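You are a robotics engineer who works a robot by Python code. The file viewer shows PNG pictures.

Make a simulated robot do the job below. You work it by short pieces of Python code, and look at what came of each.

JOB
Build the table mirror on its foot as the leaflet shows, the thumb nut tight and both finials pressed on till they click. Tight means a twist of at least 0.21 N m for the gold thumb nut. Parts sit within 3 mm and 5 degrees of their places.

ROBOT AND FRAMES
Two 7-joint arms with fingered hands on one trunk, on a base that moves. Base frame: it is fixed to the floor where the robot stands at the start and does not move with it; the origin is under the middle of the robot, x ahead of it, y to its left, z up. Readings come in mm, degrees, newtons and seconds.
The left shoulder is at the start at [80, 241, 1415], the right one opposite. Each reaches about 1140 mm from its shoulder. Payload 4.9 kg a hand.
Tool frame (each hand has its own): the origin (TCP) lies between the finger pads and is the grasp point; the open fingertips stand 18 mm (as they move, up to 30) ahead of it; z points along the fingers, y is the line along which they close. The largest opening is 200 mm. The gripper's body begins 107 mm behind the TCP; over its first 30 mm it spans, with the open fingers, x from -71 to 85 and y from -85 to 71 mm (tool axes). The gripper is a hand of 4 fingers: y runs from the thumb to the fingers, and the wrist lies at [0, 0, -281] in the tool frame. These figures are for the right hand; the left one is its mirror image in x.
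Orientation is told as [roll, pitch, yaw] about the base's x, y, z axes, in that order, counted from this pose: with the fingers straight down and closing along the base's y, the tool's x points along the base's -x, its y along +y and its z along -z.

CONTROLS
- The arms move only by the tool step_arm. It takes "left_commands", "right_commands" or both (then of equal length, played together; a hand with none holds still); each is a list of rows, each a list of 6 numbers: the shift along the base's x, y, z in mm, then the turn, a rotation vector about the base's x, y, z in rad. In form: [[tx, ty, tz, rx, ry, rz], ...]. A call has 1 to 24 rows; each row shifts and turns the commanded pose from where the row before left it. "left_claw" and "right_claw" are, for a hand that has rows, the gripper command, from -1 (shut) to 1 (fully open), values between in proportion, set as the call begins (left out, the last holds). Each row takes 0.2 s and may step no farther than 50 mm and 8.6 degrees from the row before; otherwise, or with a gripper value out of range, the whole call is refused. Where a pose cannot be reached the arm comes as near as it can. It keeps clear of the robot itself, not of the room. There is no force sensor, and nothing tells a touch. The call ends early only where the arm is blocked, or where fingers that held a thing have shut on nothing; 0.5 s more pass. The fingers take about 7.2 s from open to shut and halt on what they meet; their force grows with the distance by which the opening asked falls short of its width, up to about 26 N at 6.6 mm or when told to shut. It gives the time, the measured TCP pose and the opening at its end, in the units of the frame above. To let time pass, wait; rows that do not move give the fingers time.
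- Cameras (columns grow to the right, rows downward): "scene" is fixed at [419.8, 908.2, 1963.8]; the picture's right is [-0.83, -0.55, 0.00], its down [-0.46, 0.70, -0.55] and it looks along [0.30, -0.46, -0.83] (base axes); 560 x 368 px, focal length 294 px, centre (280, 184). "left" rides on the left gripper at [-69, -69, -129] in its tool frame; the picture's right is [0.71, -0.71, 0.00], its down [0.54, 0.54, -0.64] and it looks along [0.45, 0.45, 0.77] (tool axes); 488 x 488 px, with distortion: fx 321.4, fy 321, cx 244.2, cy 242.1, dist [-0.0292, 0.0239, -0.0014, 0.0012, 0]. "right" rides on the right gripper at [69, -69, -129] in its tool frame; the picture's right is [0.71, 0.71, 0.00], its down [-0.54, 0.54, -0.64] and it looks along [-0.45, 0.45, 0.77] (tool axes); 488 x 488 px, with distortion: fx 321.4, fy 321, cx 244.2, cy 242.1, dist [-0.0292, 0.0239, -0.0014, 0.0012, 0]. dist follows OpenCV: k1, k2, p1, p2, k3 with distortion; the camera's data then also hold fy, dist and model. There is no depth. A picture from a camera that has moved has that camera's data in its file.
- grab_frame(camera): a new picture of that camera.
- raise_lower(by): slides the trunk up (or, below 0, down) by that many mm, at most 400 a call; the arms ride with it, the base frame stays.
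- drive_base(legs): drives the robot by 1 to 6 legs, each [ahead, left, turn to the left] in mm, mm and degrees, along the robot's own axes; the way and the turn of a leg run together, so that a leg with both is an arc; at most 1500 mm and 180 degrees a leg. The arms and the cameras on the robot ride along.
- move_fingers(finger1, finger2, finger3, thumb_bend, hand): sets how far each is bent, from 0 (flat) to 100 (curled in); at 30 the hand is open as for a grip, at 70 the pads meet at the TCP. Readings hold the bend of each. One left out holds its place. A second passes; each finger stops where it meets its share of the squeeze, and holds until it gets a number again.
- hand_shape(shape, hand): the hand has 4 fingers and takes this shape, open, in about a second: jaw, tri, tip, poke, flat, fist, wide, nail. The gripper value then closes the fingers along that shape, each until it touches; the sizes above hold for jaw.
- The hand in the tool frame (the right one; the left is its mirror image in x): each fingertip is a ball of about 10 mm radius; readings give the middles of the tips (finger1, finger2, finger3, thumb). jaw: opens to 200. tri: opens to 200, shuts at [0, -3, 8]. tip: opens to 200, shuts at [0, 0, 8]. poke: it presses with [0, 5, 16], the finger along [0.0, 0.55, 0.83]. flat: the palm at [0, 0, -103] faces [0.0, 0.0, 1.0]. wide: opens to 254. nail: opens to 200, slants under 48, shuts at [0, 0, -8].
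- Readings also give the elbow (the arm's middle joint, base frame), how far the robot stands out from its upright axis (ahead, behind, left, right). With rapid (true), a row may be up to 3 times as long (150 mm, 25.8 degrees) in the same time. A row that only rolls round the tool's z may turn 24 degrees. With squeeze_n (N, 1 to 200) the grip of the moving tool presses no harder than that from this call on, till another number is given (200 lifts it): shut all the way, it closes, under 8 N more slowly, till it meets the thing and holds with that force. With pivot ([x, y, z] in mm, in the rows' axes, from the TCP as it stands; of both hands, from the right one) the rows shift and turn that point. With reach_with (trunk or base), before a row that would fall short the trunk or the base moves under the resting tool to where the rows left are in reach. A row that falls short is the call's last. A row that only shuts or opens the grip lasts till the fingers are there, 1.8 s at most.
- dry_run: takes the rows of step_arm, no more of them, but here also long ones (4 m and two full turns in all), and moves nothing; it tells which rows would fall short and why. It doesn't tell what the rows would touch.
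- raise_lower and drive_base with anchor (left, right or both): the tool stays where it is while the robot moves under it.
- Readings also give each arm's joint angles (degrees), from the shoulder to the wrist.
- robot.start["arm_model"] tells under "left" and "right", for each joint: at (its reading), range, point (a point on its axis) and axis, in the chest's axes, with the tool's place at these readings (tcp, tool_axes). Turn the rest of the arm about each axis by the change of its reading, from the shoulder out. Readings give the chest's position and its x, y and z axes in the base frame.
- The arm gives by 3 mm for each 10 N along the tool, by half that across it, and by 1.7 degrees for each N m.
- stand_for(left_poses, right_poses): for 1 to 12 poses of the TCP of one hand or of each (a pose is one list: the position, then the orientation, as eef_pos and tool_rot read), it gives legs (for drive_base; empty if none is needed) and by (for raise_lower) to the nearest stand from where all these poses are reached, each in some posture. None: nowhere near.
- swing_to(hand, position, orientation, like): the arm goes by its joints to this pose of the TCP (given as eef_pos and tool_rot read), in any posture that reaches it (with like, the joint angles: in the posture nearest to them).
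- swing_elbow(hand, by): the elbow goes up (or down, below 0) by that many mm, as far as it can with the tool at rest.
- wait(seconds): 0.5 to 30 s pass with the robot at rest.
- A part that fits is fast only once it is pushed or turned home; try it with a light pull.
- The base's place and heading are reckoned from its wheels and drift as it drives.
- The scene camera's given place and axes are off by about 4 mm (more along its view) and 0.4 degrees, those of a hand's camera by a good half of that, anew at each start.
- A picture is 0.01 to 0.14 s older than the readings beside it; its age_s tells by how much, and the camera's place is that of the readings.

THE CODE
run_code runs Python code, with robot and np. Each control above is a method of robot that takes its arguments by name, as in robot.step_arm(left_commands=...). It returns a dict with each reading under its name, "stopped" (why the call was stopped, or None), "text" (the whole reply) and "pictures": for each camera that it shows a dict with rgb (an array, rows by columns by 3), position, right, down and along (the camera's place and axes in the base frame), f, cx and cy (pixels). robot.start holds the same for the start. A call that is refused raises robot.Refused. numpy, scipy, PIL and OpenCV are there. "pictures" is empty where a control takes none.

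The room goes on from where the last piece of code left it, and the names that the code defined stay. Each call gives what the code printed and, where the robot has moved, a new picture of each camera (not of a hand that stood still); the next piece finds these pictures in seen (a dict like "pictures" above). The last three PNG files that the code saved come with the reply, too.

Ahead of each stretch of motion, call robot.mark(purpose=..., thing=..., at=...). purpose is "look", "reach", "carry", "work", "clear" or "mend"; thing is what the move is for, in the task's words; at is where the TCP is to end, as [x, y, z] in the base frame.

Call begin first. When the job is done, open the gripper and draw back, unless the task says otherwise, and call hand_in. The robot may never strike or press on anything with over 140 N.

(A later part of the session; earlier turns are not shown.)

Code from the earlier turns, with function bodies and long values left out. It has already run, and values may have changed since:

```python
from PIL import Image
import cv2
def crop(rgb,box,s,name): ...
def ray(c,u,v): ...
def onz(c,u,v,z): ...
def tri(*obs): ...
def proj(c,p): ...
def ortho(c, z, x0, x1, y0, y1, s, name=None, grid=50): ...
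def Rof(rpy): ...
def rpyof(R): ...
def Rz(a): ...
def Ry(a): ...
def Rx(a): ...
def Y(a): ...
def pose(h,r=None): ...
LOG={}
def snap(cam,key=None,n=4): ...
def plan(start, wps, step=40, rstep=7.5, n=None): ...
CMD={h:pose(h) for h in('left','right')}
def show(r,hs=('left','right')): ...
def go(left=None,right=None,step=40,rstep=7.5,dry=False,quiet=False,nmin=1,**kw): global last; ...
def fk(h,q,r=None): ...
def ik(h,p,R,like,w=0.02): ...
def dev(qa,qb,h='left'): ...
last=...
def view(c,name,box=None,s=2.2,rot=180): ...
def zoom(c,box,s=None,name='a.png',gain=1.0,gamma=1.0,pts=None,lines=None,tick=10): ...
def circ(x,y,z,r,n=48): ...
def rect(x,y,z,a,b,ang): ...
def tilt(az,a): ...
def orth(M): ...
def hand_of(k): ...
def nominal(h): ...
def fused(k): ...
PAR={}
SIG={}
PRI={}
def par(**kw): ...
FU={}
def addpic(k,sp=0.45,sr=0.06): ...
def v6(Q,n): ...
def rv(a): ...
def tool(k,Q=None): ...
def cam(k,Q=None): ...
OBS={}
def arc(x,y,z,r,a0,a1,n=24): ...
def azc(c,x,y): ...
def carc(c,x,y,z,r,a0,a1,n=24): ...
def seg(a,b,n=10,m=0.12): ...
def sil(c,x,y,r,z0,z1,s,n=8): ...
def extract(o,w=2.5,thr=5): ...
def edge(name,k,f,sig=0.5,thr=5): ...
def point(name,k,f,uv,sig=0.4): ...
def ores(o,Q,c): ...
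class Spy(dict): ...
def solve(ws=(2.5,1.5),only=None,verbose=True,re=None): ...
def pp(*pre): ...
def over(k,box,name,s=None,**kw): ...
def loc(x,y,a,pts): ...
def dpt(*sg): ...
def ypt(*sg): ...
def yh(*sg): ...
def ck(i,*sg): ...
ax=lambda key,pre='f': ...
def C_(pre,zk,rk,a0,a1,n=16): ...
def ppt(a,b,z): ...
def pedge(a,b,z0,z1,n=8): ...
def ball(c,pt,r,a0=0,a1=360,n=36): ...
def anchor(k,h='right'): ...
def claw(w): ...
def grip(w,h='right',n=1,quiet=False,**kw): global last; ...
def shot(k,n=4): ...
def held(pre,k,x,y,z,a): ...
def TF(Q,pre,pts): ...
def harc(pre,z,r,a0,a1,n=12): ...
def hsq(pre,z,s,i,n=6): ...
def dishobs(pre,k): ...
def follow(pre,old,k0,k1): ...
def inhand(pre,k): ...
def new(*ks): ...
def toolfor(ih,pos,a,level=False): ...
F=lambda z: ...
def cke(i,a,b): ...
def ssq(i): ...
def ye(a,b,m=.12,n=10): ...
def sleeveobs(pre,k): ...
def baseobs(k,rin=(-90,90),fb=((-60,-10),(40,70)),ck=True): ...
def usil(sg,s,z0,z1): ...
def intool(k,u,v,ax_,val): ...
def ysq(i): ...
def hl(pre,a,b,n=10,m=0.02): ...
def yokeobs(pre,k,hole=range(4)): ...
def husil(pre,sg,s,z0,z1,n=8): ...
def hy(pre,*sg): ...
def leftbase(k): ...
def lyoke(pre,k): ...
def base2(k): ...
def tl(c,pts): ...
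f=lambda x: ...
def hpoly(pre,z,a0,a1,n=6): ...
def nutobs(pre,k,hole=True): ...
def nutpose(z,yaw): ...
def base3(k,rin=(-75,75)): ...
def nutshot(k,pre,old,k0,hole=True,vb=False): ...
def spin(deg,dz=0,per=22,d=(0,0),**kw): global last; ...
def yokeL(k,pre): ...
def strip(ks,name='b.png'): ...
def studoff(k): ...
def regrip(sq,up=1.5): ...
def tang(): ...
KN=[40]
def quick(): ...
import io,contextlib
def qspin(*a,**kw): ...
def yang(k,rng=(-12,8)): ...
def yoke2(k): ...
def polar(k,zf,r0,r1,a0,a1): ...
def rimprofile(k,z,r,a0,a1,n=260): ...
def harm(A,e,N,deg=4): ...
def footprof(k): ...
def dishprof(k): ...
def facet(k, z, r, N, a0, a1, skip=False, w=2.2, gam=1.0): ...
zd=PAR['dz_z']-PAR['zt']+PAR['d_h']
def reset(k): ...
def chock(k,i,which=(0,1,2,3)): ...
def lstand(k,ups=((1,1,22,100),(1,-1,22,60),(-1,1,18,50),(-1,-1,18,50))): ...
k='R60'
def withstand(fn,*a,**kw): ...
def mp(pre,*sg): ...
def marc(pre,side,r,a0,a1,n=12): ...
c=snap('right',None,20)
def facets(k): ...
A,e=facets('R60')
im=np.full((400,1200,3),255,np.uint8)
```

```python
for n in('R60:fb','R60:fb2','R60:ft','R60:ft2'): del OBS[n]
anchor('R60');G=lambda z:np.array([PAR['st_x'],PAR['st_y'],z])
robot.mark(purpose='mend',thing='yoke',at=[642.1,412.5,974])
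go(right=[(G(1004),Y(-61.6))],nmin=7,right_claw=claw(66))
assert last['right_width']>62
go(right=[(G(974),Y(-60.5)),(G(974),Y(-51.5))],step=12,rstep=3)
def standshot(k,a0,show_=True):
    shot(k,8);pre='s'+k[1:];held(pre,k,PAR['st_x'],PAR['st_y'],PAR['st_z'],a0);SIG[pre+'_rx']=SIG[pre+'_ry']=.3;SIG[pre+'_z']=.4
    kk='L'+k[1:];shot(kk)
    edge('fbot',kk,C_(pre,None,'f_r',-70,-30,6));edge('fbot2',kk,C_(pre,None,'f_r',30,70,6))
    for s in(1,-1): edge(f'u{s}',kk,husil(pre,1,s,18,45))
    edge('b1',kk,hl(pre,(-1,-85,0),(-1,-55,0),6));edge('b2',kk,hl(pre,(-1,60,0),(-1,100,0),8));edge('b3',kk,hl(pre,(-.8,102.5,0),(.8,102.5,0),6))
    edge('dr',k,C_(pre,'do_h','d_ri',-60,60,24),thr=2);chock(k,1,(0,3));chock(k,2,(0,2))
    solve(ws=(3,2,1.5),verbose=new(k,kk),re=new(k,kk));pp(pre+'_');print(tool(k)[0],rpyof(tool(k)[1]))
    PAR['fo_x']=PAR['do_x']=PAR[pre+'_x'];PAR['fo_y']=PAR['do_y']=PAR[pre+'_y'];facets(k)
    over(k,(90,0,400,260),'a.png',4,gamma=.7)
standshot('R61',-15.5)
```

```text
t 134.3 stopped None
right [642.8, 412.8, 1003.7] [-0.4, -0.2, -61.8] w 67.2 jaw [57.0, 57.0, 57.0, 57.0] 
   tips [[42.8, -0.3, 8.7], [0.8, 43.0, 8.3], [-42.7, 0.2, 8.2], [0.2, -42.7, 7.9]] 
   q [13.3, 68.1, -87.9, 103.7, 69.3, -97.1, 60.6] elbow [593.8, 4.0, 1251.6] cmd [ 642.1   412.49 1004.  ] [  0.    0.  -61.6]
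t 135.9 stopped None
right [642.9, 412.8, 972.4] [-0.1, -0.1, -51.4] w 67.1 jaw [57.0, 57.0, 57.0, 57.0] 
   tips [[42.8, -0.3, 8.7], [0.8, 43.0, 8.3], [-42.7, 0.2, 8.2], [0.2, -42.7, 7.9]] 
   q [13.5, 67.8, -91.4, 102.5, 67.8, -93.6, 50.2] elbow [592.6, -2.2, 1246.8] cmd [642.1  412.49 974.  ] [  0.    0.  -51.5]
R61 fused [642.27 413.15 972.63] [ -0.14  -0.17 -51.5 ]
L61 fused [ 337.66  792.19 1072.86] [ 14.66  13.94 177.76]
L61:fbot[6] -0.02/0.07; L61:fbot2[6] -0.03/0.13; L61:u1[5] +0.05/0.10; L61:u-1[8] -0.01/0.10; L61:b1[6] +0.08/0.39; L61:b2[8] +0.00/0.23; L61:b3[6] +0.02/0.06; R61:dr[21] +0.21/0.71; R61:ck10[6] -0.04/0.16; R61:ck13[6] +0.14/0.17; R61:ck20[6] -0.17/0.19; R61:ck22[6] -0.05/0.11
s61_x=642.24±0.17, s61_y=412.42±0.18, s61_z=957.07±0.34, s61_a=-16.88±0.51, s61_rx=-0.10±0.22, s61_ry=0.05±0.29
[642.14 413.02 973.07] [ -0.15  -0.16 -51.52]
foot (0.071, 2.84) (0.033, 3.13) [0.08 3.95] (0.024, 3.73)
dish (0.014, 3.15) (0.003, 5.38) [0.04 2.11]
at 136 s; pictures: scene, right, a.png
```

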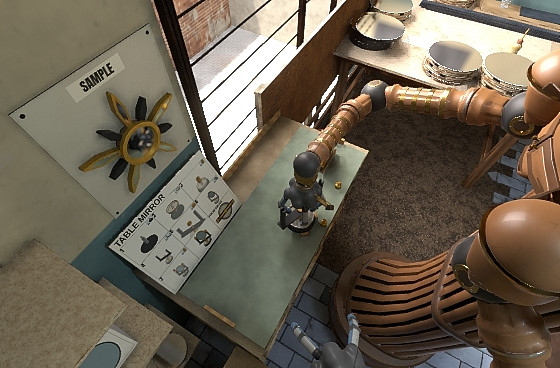

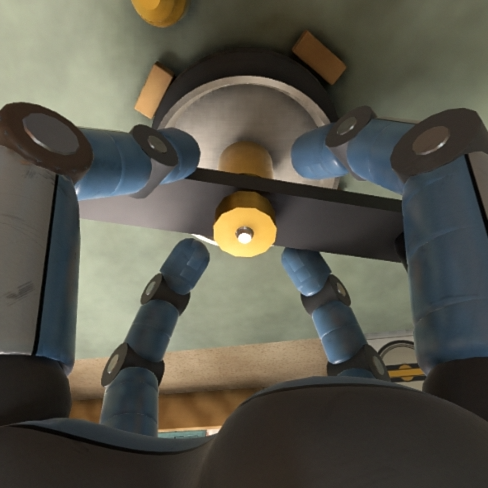

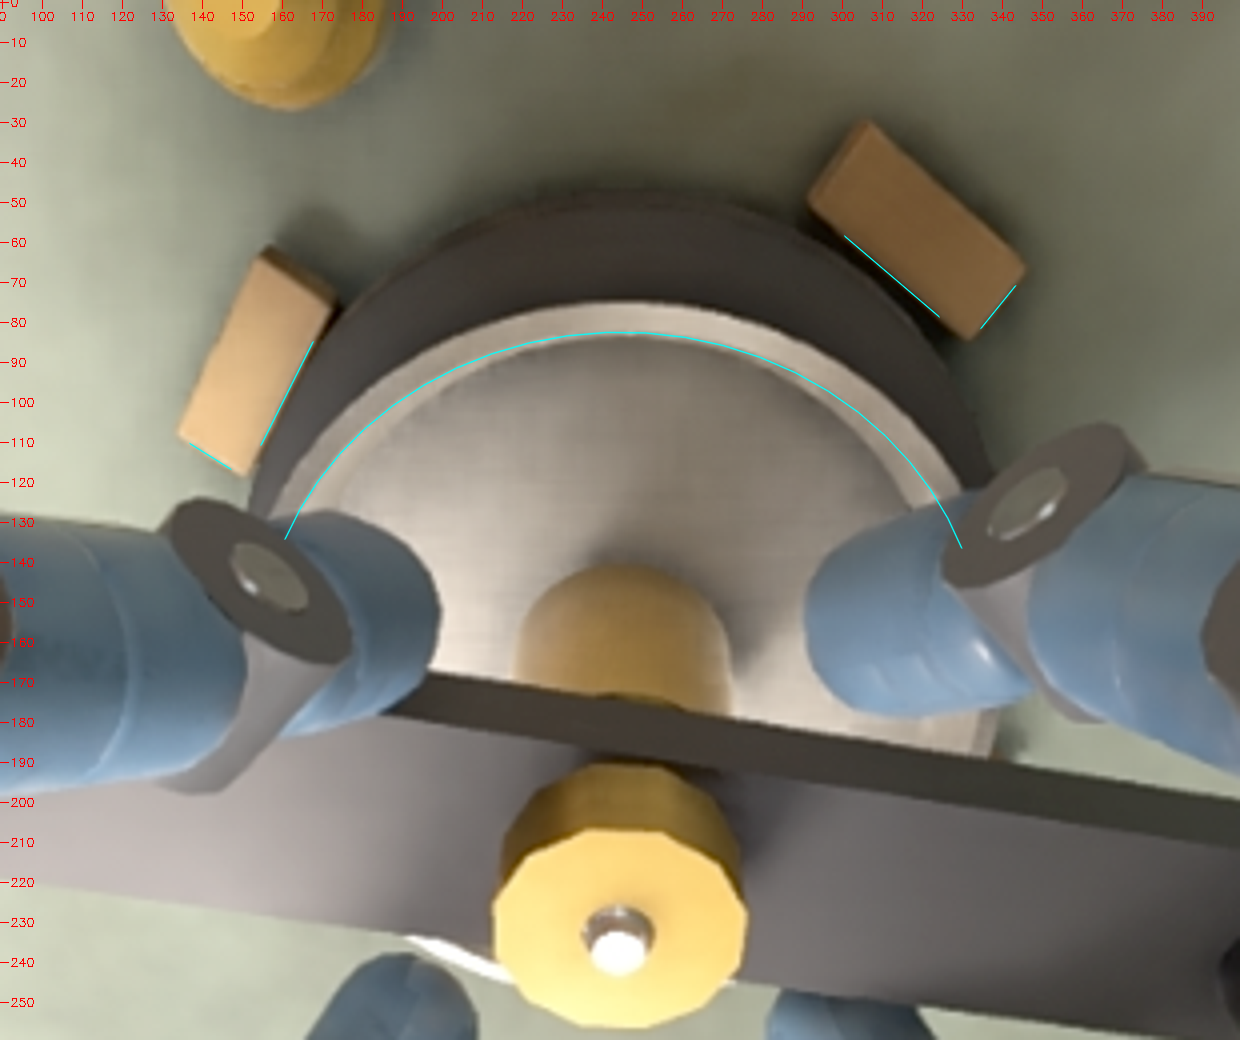

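```python
def barnut(k,a_nut=None):
    pre='s'+k[1:];edge('e0',k,hl(pre,(-1,20,0),(-1,65,0)));edge('e2',k,hl(pre,(1,-80,1),(1,-35,1)));edge('e3',k,hl(pre,(1,50,1),(1,75,1)))
    pn='q'+k[1:];held(pn,k,PAR[pre+'_x'],PAR[pre+'_y'],PAR['zt']+76.3,21.6 if a_nut is None else a_nut);SIG[pn+'_rx']=SIG[pn+'_ry']=SIG[pn+'_z']=.5
    edge('nut',k,hpoly(pn,'n_h',0,356,90),.4)
    solve(ws=(3,2,1.5),verbose=False,re=new(k));pp(pre+'_a',pn+'_')
barnut('R61')
go(right=[(G(974),Y(-47.5))],rstep=1.5)
standshot('R62',-15.5);barnut('R62')
```

```text
s61_a=-16.40±0.18, q61_x=642.37±0.43, q61_y=412.59±0.18, q61_z=969.77±0.47, q61_a=20.83±0.58, q61_rx=0.10±0.27, q61_ry=-0.11±0.27
t 136.9 stopped None
right [642.1, 413.5, 973.5] [-0.2, -0.2, -48.2] w 66.5 jaw [57.0, 56.0, 57.0, 57.0] 
   tips [[42.8, -0.3, 8.7], [-1.8, 44.2, 8.2], [-42.7, 0.2, 8.2], [0.2, -42.7, 7.9]] 
   q [13.5, 68.1, -91.7, 102.5, 68.1, -93.3, 47.0] elbow [592.3, 1.4, 1248.3] cmd [642.13 412.48 974.  ] [  0.    0.  -47.5]
R62 fused [642.01 413.85 973.23] [ -0.24  -0.22 -48.21]
L62 fused [ 337.62  792.39 1072.77] [ 14.71  13.94 177.77]
L62:fbot[6] +0.02/0.11; L62:fbot2[6] +0.00/0.08; L62:u1[5] +0.01/0.23; L62:u-1[8] -0.01/0.10; L62:b1[6] +0.09/0.43; L62:b2[8] -0.03/0.20; L62:b3[6] +0.07/0.08; R62:dr[19] +0.13/0.64; R62:ck10[6] -0.10/0.15; R62:ck13[6] +0.06/0.13; R62:ck20[6] -0.13/0.14; R62:ck22[6] -0.09/0.12
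s62_x=642.18±0.17, s62_y=412.52±0.18, s62_z=957.32±0.32, s62_a=-16.53±0.50, s62_rx=-0.10±0.22, s62_ry=0.05±0.29
[641.45 413.56 973.39] [ -0.26  -0.22 -48.2 ]
foot (0.04, 0.49) (0.033, 0.1) [0.07 4.32] (0.036, 1.82)
dish (0.018, 3.38) (0.015, 3.32) [0.08 4.34]
s62_a=-16.23±0.18, q62_x=642.25±0.38, q62_y=412.72±0.17, q62_z=970.00±0.40, q62_a=21.11±0.59, q62_rx=0.04±0.27, q62_ry=0.03±0.27
at 137 s; pictures: scene, right, a.png
```

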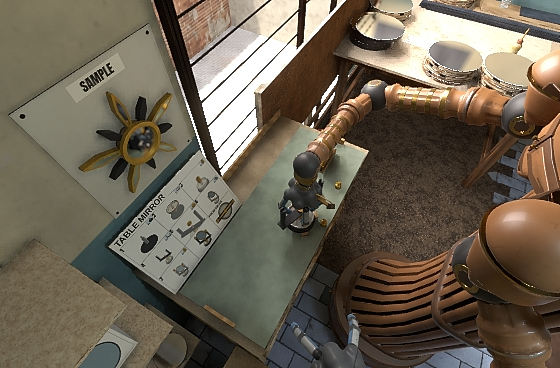

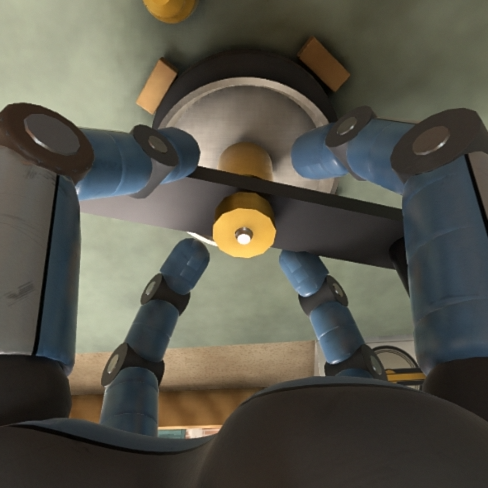

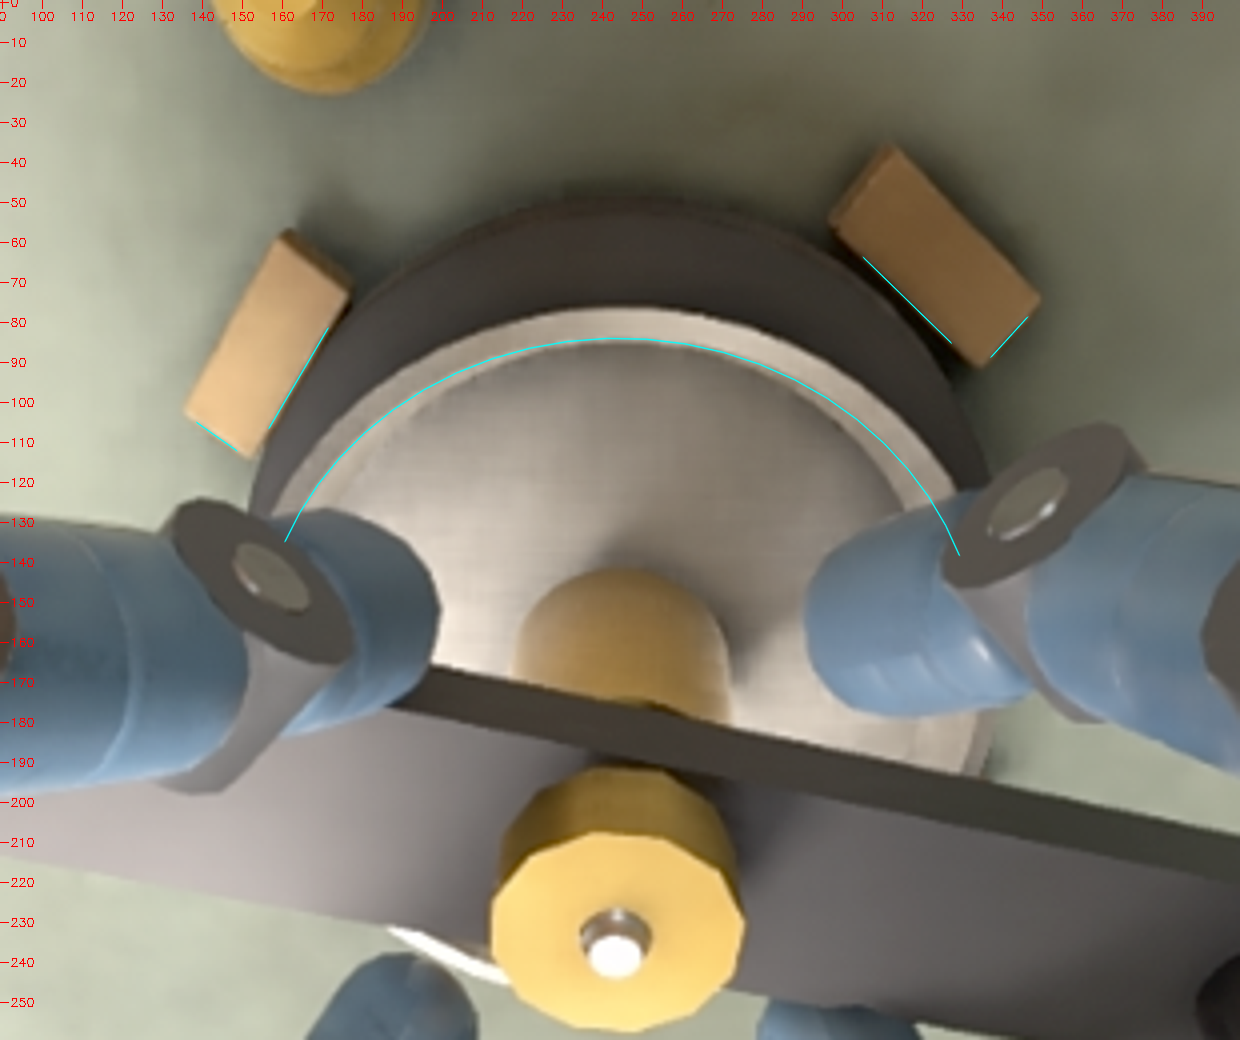

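```python
robot.mark(purpose='clear',thing='yoke',at=[642,412.5,1070])
go(right=[(G(976),Y(-58)),(G(1010),Y(-61)),(G(1068),Y(-58))],step=25,rstep=5.5,quiet=True)
robot.mark(purpose='look',thing='foot and yoke',at=[642,412.5,1068])
spin(190,0,per=23,right_claw=claw(58))
k='R63';shot(k,12);shot('L63',8);lstand('L63',((1,1,22,100),(1,-1,22,100),(-1,1,18,100),(-1,-1,18,100)))
edge('dr',k,C_('do','do_h','d_ri',-70,70,24),thr=2);chock(k,3);chock(k,0,(0,3));edge('fb',k,C_('fo',None,'f_r',-22,32,16));edge('fb2',k,C_('fo',None,'f_r',-75,-58,6))
edge('e0',k,hl('st',(1,-95,0),(1,-15,0)));edge('e1',k,hl('st',(1,15,0),(1,95,0)))
solve(ws=(3,2,1.5),verbose=new(k,'L63'),re=new(k,'L63'));pp('st','fo','do');A,e=facets(k)
over(k,(90,0,400,260),'a.png',4,gamma=.7)
im=np.full((400,1200,3),255,np.uint8)
for a_,e_ in zip((A+180)%360-180,e): cv2.circle(im,(int((a_+60)*10),int(200-e_*300)),2,(0,0,255),-1)
for a_ in np.arange(-60,60,7.5): cv2.line(im,(int((a_+60)*10),0),(int((a_+60)*10),400),(200,200,200),1)
Image.fromarray(im).save('b.png')
```

```text
t 141.0 stopped None
right [640.6, 413.7, 1065.7] [-0.1, 0.1, 132.1] w 58.1 jaw [59.0, 59.0, 59.0, 58.0] 
   tips [[37.5, 0.3, 8.3], [0.2, 38.7, 8.1], [-38.5, 0.4, 8.2], [-0.1, -38.9, 8.1]] 
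   q [13.0, 83.5, -93.1, 106.1, 82.6, -88.8, -128.8] elbow [622.6, -4.2, 1361.7] cmd [ 642.18  412.49 1068.  ] [  0.   0. 132.]
R63 fused [ 641.77  414.3  1065.75] [ -0.11   0.12 132.1 ]
L63 fused [ 337.67  792.13 1072.87] [ 14.66  13.99 177.71]
L63:fbot[6] +0.05/0.07; L63:fbot2[6] +0.09/0.12; L63:u11[8] +0.02/0.13; L63:u1-1[8] -0.04/0.11; L63:u-11[6] +0.27/0.35; L63:u-1-1[7] -0.34/0.47; L63:b1[14] -0.00/0.13; L63:b3[6] +0.12/0.13; R63:dr[23] +0.01/0.12; R63:ck30[6] -0.23/0.23; R63:ck31[6] +0.12/0.14; R63:ck32[6] -0.15/0.16; R63:ck33[6] +0.36/0.40; R63:ck00[6] -0.06/0.08; R63:ck03[6] -0.16/0.21; R63:fb[16] +0.02/0.21; R63:fb2[6] -0.25/0.40; R63:e0[7] -0.07/0.39; R63:e1[10] +0.11/0.12
st_x=642.01±0.16, st_y=412.64±0.28, st_z=957.74±0.33, st_a=-16.53±0.08, st_rx=0.06±0.15, st_ry=-0.09±0.27, fo_x=641.83±0.16, fo_y=412.23±0.21, do_x=642.21±0.12, do_y=412.72±0.13, do_h=38.23±0.26
foot (0.049, 2.94) (0.041, 3.22) [0.08 3.11] (0.015, 5.61)
dish (0.03, 3.77) (0.032, 3.12) [0.04 2.95]
at 141 s; pictures: scene, right, a.png, b.png
```

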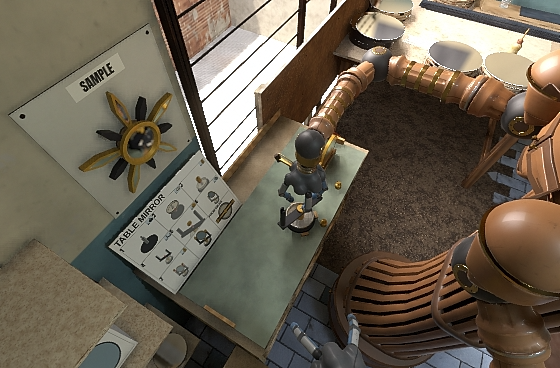

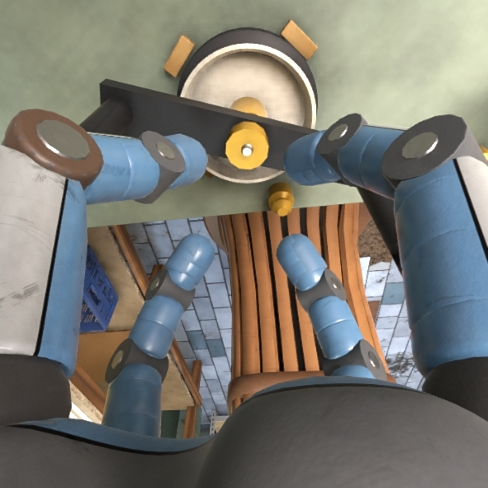

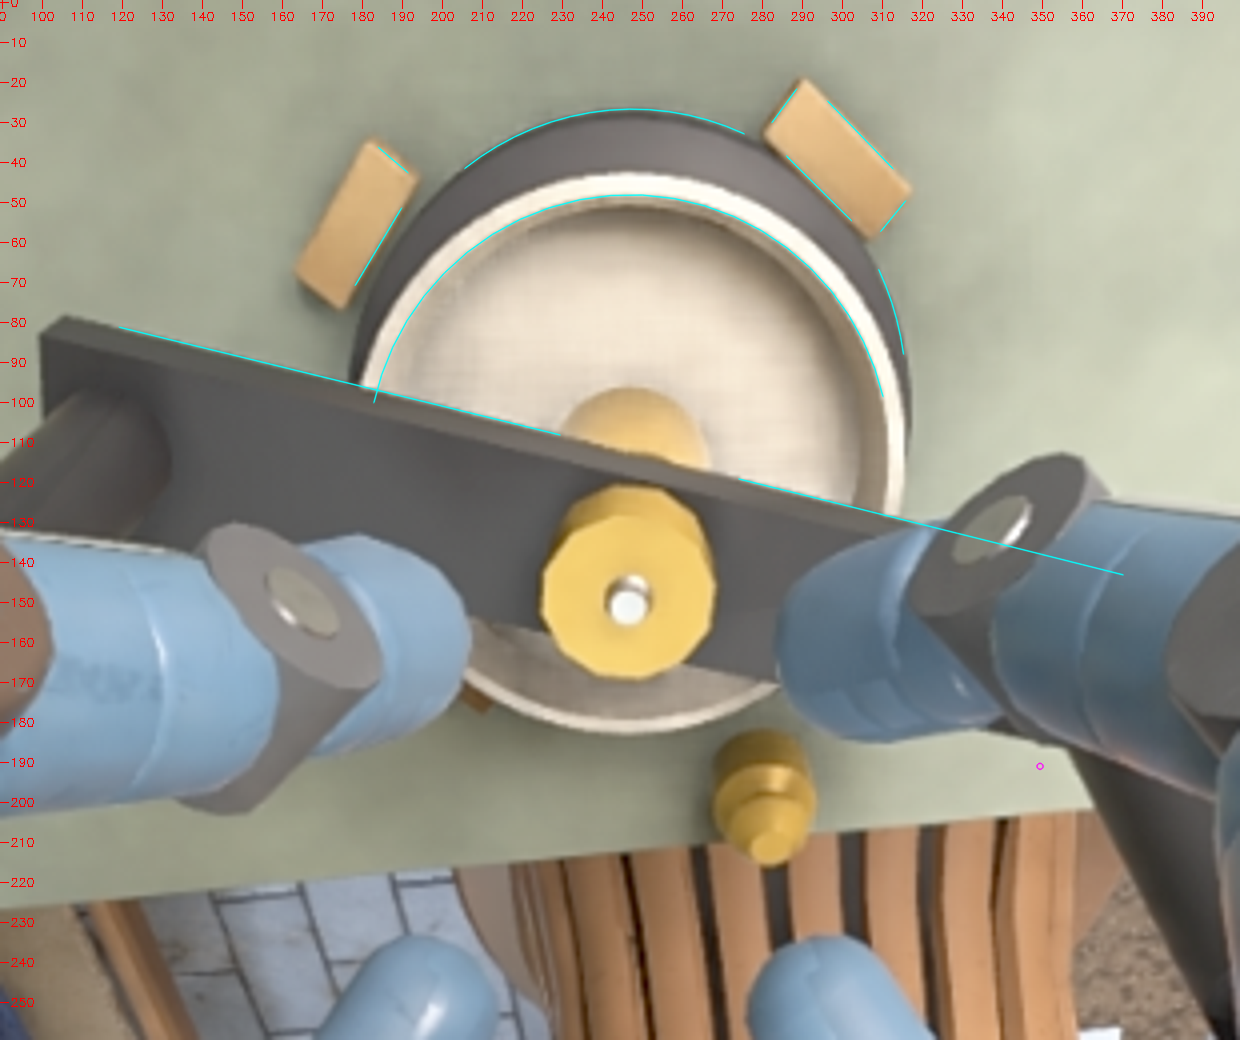

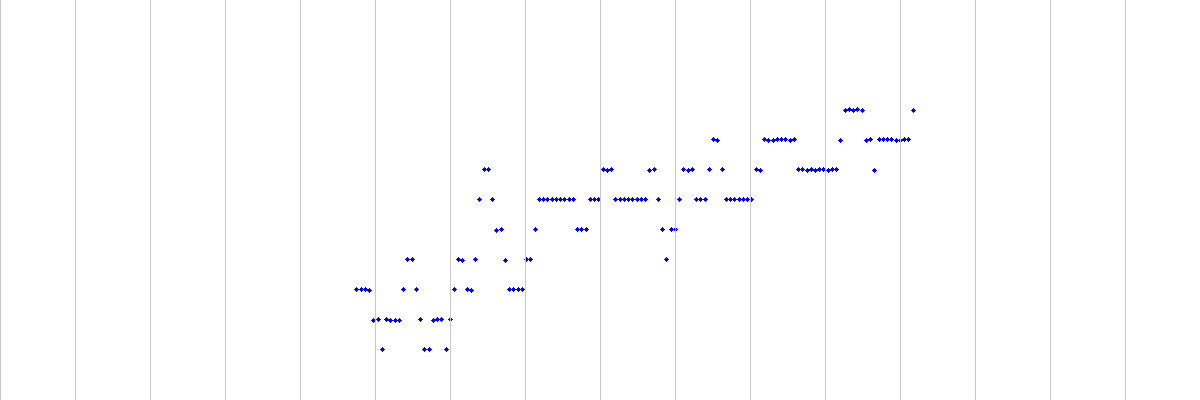

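```python
anchor('R63');zt=PAR['zt'];print(zt,PAR['st_z']+PAR['y_h'])
robot.mark(purpose='mend',thing='thumb nut',at=[642,412.6,989.8])
go(right=[(G(1062),Y(81))],rstep=8,right_claw=claw(35))
assert 33<last['right_width']<37.5
go(right=[(G(1005),Y(60)),(G(990.0),Y(51))],step=15,rstep=6)
def lcheck(kk,a0):
    shot(kk,4);pre='s'+kk[1:];held(pre,kk,PAR['st_x'],PAR['st_y'],PAR['st_z'],a0);SIG[pre+'_rx']=SIG[pre+'_ry']=.3;SIG[pre+'_z']=.4;SIG[pre+'_x']=SIG[pre+'_y']=1.5
    edge('fbot',kk,C_(pre,None,'f_r',-70,-30,6));edge('fbot2',kk,C_(pre,None,'f_r',30,70,6))
    for s in(1,-1): edge(f'u{s}',kk,husil(pre,1,s,18,45))
    edge('b1',kk,hl(pre,(-1,-85,0),(-1,-55,0),6));edge('b2',kk,hl(pre,(-1,60,0),(-1,100,0),8));edge('b3',kk,hl(pre,(-.8,102.5,0),(.8,102.5,0),6))
    # coarse search of the yoke's angle on the near upright
    c=cam(kk);g=c['rgb'].astype(np.float32).mean(2);sc=[]
    for a in np.arange(-40,15,.25):
        Q=dict(PAR);Q[pre+'_a']=a;v=0
        for s in(1,-1):
            for dr,sg in((1.8,1),(-1.8,-1)):
                Q['u_r']=PAR['u_r']+dr;uv=proj(c,husil(pre,1,s,18,45)(Q,c)).astype(np.float32);v+=sg*cv2.remap(g,uv[None,:,0],uv[None,:,1],cv2.INTER_LINEAR).mean()
        sc.append((v,a))
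    PAR[pre+'_a']=PRI[pre+'_a']=max(sc)[1];return pre
KN[0]=63
def state(nut0,gripped=True):
    KN[0]+=1;k=f'R{KN[0]}';kk='L'+k[1:]
    with contextlib.redirect_stdout(io.StringIO()): shot(k,4);pre=lcheck(kk,-16)
    c=cam(k);a=azc(c,PAR['st_x'],PAR['st_y'])
    for i in range(4):
        if abs((PAR['c_a']+90*i-a+180)%360-180)<62: chock(k,i,(0,1))
    m=(a-PAR[pre+'_a']+90)%180-90
    edge('dr',k,C_(pre,'do_h','d_ri',max(-55,-m-60),min(55,-m+60),20),thr=2)
    side=1 if np.cos(np.radians(a-PAR[pre+'_a']))>0 else -1;end=1 if np.sin(np.radians(a-PAR[pre+'_a']))>0 else -1
    if abs(m)>12: edge('e0',k,hl(pre,(side,end*50,0),(side,end*100,0)))
    solve(ws=(3,2),verbose=False,re=new(k,kk))
    pn='q'+k[1:];held(pn,k,PAR[pre+'_x'],PAR[pre+'_y'],PAR['zt']+76.4,nut0);SIG[pn+'_rx']=SIG[pn+'_ry']=SIG[pn+'_z']=.5
    nutobs(pn,k,False);solve(ws=(3,1.5),verbose=False,re=lambda n:n.startswith(k+':'+pn))
    O=[o for n,o in OBS.items() if n.startswith(k+':'+pn)];c=cam(k);sc=[]
    for a_ in np.arange(-15,15,1.):
        Q=dict(PAR);Q[pn+'_a']+=a_;sc.append((sum(np.minimum(ores(o,Q,c)**2,.6).sum() for o in O),a_))
    PAR[pn+'_a']+=min(sc)[1];solve(ws=(1.5,),verbose=False,re=new(k));p,R=tool(k)
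    S=dict(k=k,yaw=rpyof(R)[2],lag=(rpyof(FU[k][1])[2]-rpyof(CMD['right'][1])[2]+180)%360-180,nut=PAR[pn+'_a']%30,rel=(PAR[pn+'_a']-rpyof(R)[2]+15)%30-15,yoke=PAR[pre+'_a'],x=PAR[pre+'_x'],y=PAR[pre+'_y'])
    print({a:(round(float(b),2) if a!='k' else b) for a,b in S.items()},'tool',p,'fused z',FU[k][0][2].round(1),'tang',tang(),'w',last['right_width'])
    for n in list(OBS):
        if n.split(':')[0] in(k,kk): del OBS[n]
    return S
S=state(21);strip([S['k']])
```

```text
893.8956387350285 970.4788333527531
t 142.8 stopped None
right [643.2, 411.9, 1062.3] [-0.1, 0.1, 80.7] w 34.5 jaw [63.0, 63.0, 63.0, 63.0] 
   tips [[26.3, -0.7, 8.2], [0.2, 26.9, 8.4], [-27.6, 0.0, 8.1], [-0.2, -27.2, 8.0]] 
   q [13.3, 81.2, -91.8, 106.1, 80.8, -90.7, -77.8] elbow [619.0, -5.0, 1348.3] cmd [ 642.01  412.64 1062.  ] [ 0.  0. 81.]
t 144.5 stopped None
right [640.5, 412.7, 989.7] [0.0, 0.0, 50.7] w 34.5 jaw [63.0, 63.0, 63.0, 63.0] 
   tips [[26.3, -0.7, 8.2], [0.2, 26.9, 8.4], [-27.6, 0.0, 8.1], [-0.2, -27.2, 8.0]] 
   q [13.3, 74.9, -95.4, 103.8, 74.0, -88.5, -49.3] elbow [608.1, -1.3, 1294.6] cmd [642.01 412.64 990.  ] [ 0.  0. 51.]
{'k': 'R64', 'yaw': 50.76, 'lag': -0.24, 'nut': 20.79, 'rel': 0.03, 'yoke': -16.51, 'x': 641.96, 'y': 412.42} tool [640.7  412.42 990.9 ] fused z 990.8 tang -0.27 w 34.5
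at 144 s; pictures: scene, right, b.png
```

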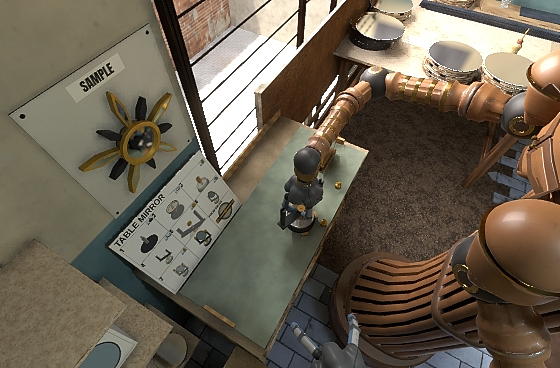

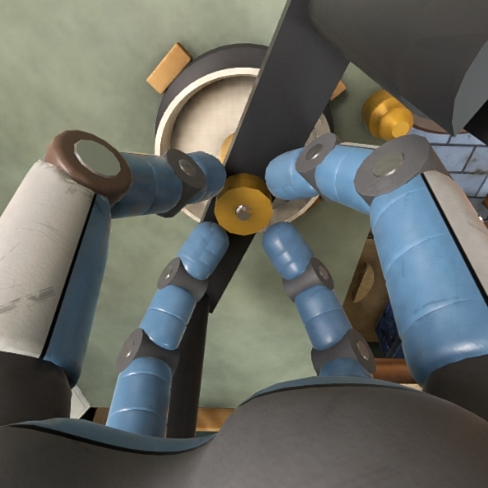

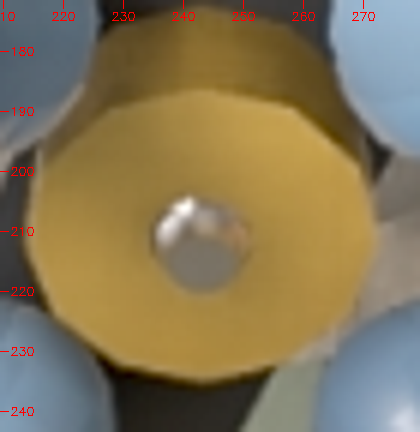

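```python
go(right=[(CMD['right'][0]+[1.1,0,-.8],CMD['right'][1])],nmin=3,right_claw=-1,squeeze_n=26)
S=state(21);ks=[S['k']]
for i in range(3):
    qspin(14,0,per=7);S=state(S['nut']+7);ks.append(S['k'])
    if S['yoke']>-12: break
strip(ks)
```

```text
t 146.1 stopped None
right [642.0, 410.6, 990.0] [0.0, 0.2, 50.9] w 23.9 jaw [66.0, 66.0, 66.0, 65.0] 
   tips [[19.7, 0.3, 6.2], [0.8, 19.9, 8.1], [-20.7, -0.3, 7.3], [-0.5, -20.2, 7.3]] 
   q [13.4, 74.9, -95.4, 103.5, 74.0, -88.4, -49.8] elbow [608.1, -1.3, 1294.6] cmd [643.11 412.64 989.2 ] [ 0.  0. 51.]
{'k': 'R65', 'yaw': 50.94, 'lag': -0.06, 'nut': 20.79, 'rel': -0.14, 'yoke': -16.35, 'x': 642.04, 'y': 412.29} tool [641.82 412.13 990.27] fused z 989.9 tang -0.18 w 23.9
{'k': 'R66', 'yaw': 64.4, 'lag': -0.6, 'nut': 22.06, 'rel': -12.34, 'yoke': -16.22, 'x': 642.3, 'y': 412.67} tool [641.69 411.54 990.61] fused z 990.6 tang 2.02 w 23.2
{'k': 'R67', 'yaw': 78.06, 'lag': -0.94, 'nut': 22.32, 'rel': 4.26, 'yoke': -15.93, 'x': 641.94, 'y': 412.25} tool [642.45 410.68 991.  ] fused z 990.9 tang 4.35 w 23.5
{'k': 'R68', 'yaw': 92.31, 'lag': -0.69, 'nut': 22.18, 'rel': -10.13, 'yoke': -15.94, 'x': 642.14, 'y': 412.26} tool [638.83 414.65 996.76] fused z 996.8 tang -5.85 w 22.2
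at 149 s; pictures: scene, right, b.png
```

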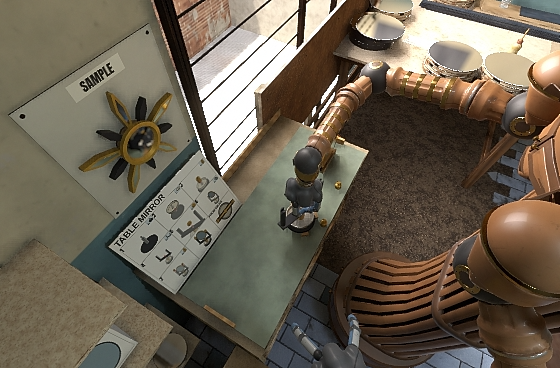

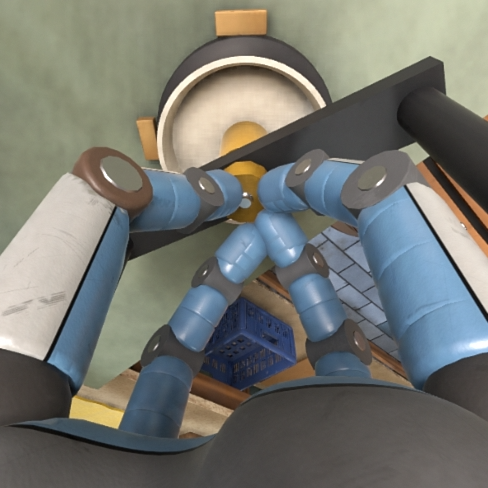

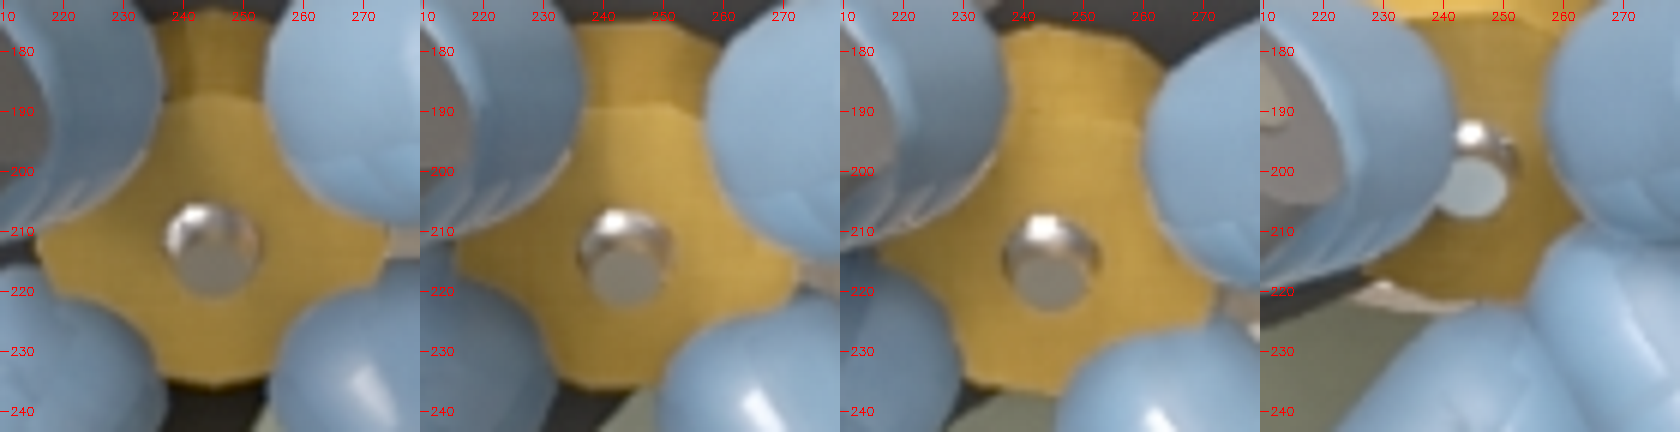

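```python
go(right=[(CMD['right'][0]+[-.6,0,7],CMD['right'][1])],nmin=5,right_claw=claw(35))
if not 33<last['right_width']<37.5 or abs(tang())>1: last=robot.wait(seconds=.5);show(last,['right'])
assert 33<last['right_width']<37.5
go(right=[(CMD['right'][0]+[0,0,-4],Y(58)),(CMD['right'][0]+[0,0,-8.3],Y(52))],rstep=8)
S=state(22);ks=[S['k']];strip(ks)
```

```text
t 150.4 stopped None
right [641.8, 411.7, 997.6] [-0.1, -0.2, 92.8] w 35.6 jaw [63.0, 63.0, 62.0, 63.0] 
   tips [[28.2, 0.1, 9.5], [-0.2, 27.4, 8.3], [-30.2, 0.1, 8.7], [0.0, -27.3, 8.1]] 
   q [13.2, 78.7, -97.7, 104.1, 77.0, -85.1, -90.6] elbow [614.4, -1.8, 1319.7] cmd [642.51 412.64 996.2 ] [ 0.  0. 93.]
t 152.2 stopped None
right [642.4, 411.4, 988.5] [-0.2, 0.1, 51.8] w 35.6 jaw [63.0, 63.0, 63.0, 63.0] 
   tips [[27.4, 0.7, 9.1], [-0.2, 27.4, 8.3], [-27.6, -0.2, 8.2], [0.0, -27.3, 8.1]] 
   q [13.4, 74.7, -95.4, 103.6, 73.6, -88.5, -50.7] elbow [608.5, -3.5, 1293.7] cmd [642.51 412.64 987.9 ] [ 0.  0. 52.]
{'k': 'R69', 'yaw': 51.79, 'lag': -0.21, 'nut': 21.08, 'rel': -0.72, 'yoke': -16.33, 'x': 642.15, 'y': 412.44} tool [642.53 412.15 988.45] fused z 988.5 tang 0.27 w 35.6
at 152 s; pictures: scene, right, b.png
```

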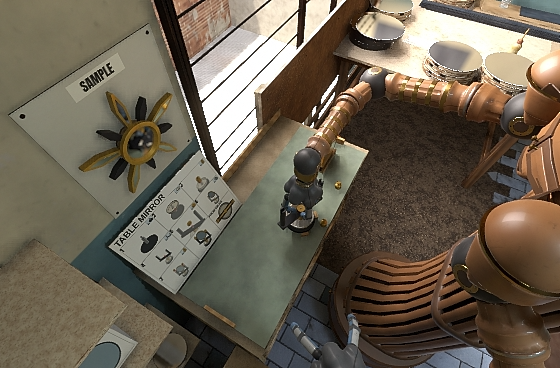

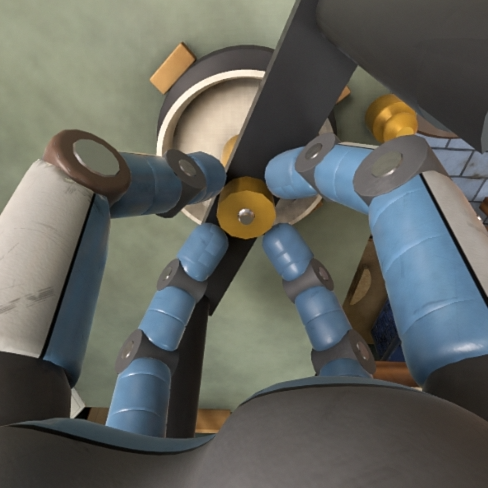

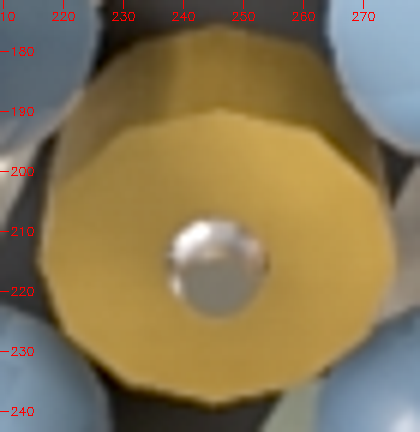

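```python
grip(0,squeeze_n=26,quiet=True)
qspin(17,-2.5,per=5);S=state(22);ks=[S['k']]
for i in range(4):
    n0=S['nut'];qspin(4,0,per=1.4);S=state(S['nut']+3);ks.append(S['k'])
    if S['yoke']>-12 or abs((S['nut']-n0+15)%30-15)>4 or abs(tang())>4: break
strip(ks[-4:]);show(last,['right'])
```

```text
{'k': 'R70', 'yaw': 68.53, 'lag': -0.48, 'nut': 21.57, 'rel': 13.05, 'yoke': -16.1, 'x': 642.2, 'y': 412.55} tool [642.01 411.34 987.54] fused z 987.6 tang 2.55 w 25.6
{'k': 'R71', 'yaw': 71.78, 'lag': -1.22, 'nut': 22.72, 'rel': 10.93, 'yoke': -15.88, 'x': 642.26, 'y': 412.59} tool [642.14 411.52 987.25] fused z 987.3 tang 2.55 w 25.6
{'k': 'R72', 'yaw': 75.34, 'lag': -1.66, 'nut': 25.18, 'rel': 9.84, 'yoke': -15.53, 'x': 642.32, 'y': 412.6} tool [642.52 411.71 987.36] fused z 987.5 tang 2.55 w 25.6
{'k': 'R73', 'yaw': 80.54, 'lag': -0.46, 'nut': 4.3, 'rel': 13.76, 'yoke': -15.69, 'x': 640.94, 'y': 413.15} tool [646.   410.   989.98] fused z 990.2 tang -6.52 w 20.3
t 158.6 stopped None
right [645.2, 409.9, 989.9] [-0.3, 0.0, 80.5] w 20.3 jaw [69.0, 73.0, 76.0, 65.0] 
   tips [[14.9, -9.8, 6.0], [14.0, 5.8, -1.3], [0.6, 2.5, -3.5], [0.2, -17.2, 5.7]] 
   q [13.3, 77.4, -97.5, 103.5, 75.6, -85.8, -79.0] elbow [615.1, -6.3, 1311.7] cmd [642.51 412.64 985.4 ] [ 0.  0. 81.]
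at 159 s; pictures: scene, right, b.png
```

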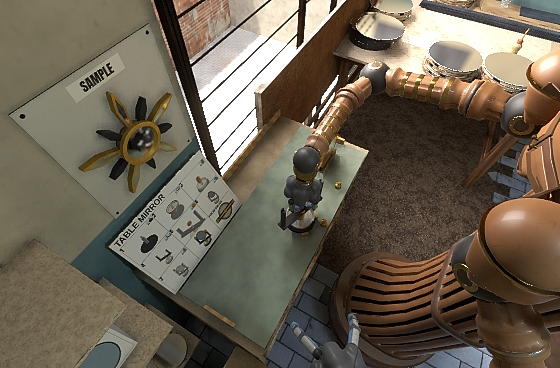

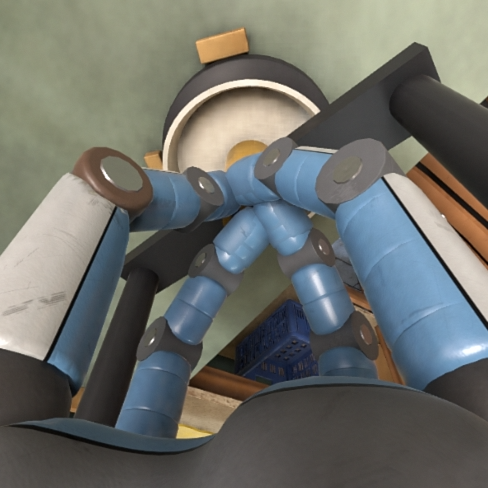

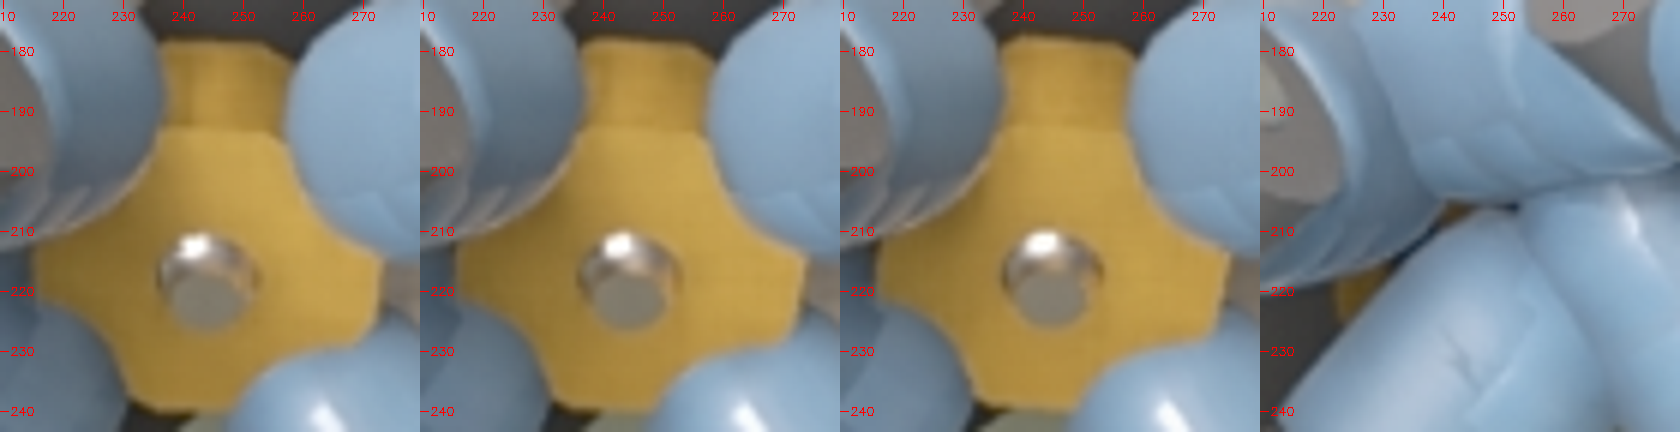

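```python
go(right=[(CMD['right'][0]+[0,0,10],CMD['right'][1])],nmin=6,right_claw=claw(35))
if not 33<last['right_width']<37.5 or abs(tang())>.8: last=robot.wait(seconds=.7);show(last,['right'])
S=state(25);ks=['R64','R69','R72',S['k']];strip(ks)
zoom(cam('L'+S['k'][1:]),(170,255,300,385),7,'a.png',gain=1.5,gamma=.7)
```

```text
t 161.0 stopped None
right [643.0, 412.3, 995.7] [-0.1, 0.0, 80.8] w 35.2 jaw [63.0, 63.0, 63.0, 63.0] 
   tips [[26.7, -1.1, 8.7], [-0.3, 28.0, 8.0], [-26.7, 0.3, 8.0], [0.1, -26.3, 8.0]] 
   q [13.2, 77.7, -96.9, 103.9, 76.1, -86.2, -78.9] elbow [615.3, -4.5, 1313.5] cmd [642.51 412.64 995.4 ] [ 0.  0. 81.]
{'k': 'R74', 'yaw': 80.86, 'lag': -0.14, 'nut': 13.96, 'rel': -6.9, 'yoke': -15.7, 'x': 641.29, 'y': 413.38} tool [642.88 412.67 996.54] fused z 996.6 tang -0.25 w 35.2
at 161 s; pictures: scene, right, b.png, a.png
```

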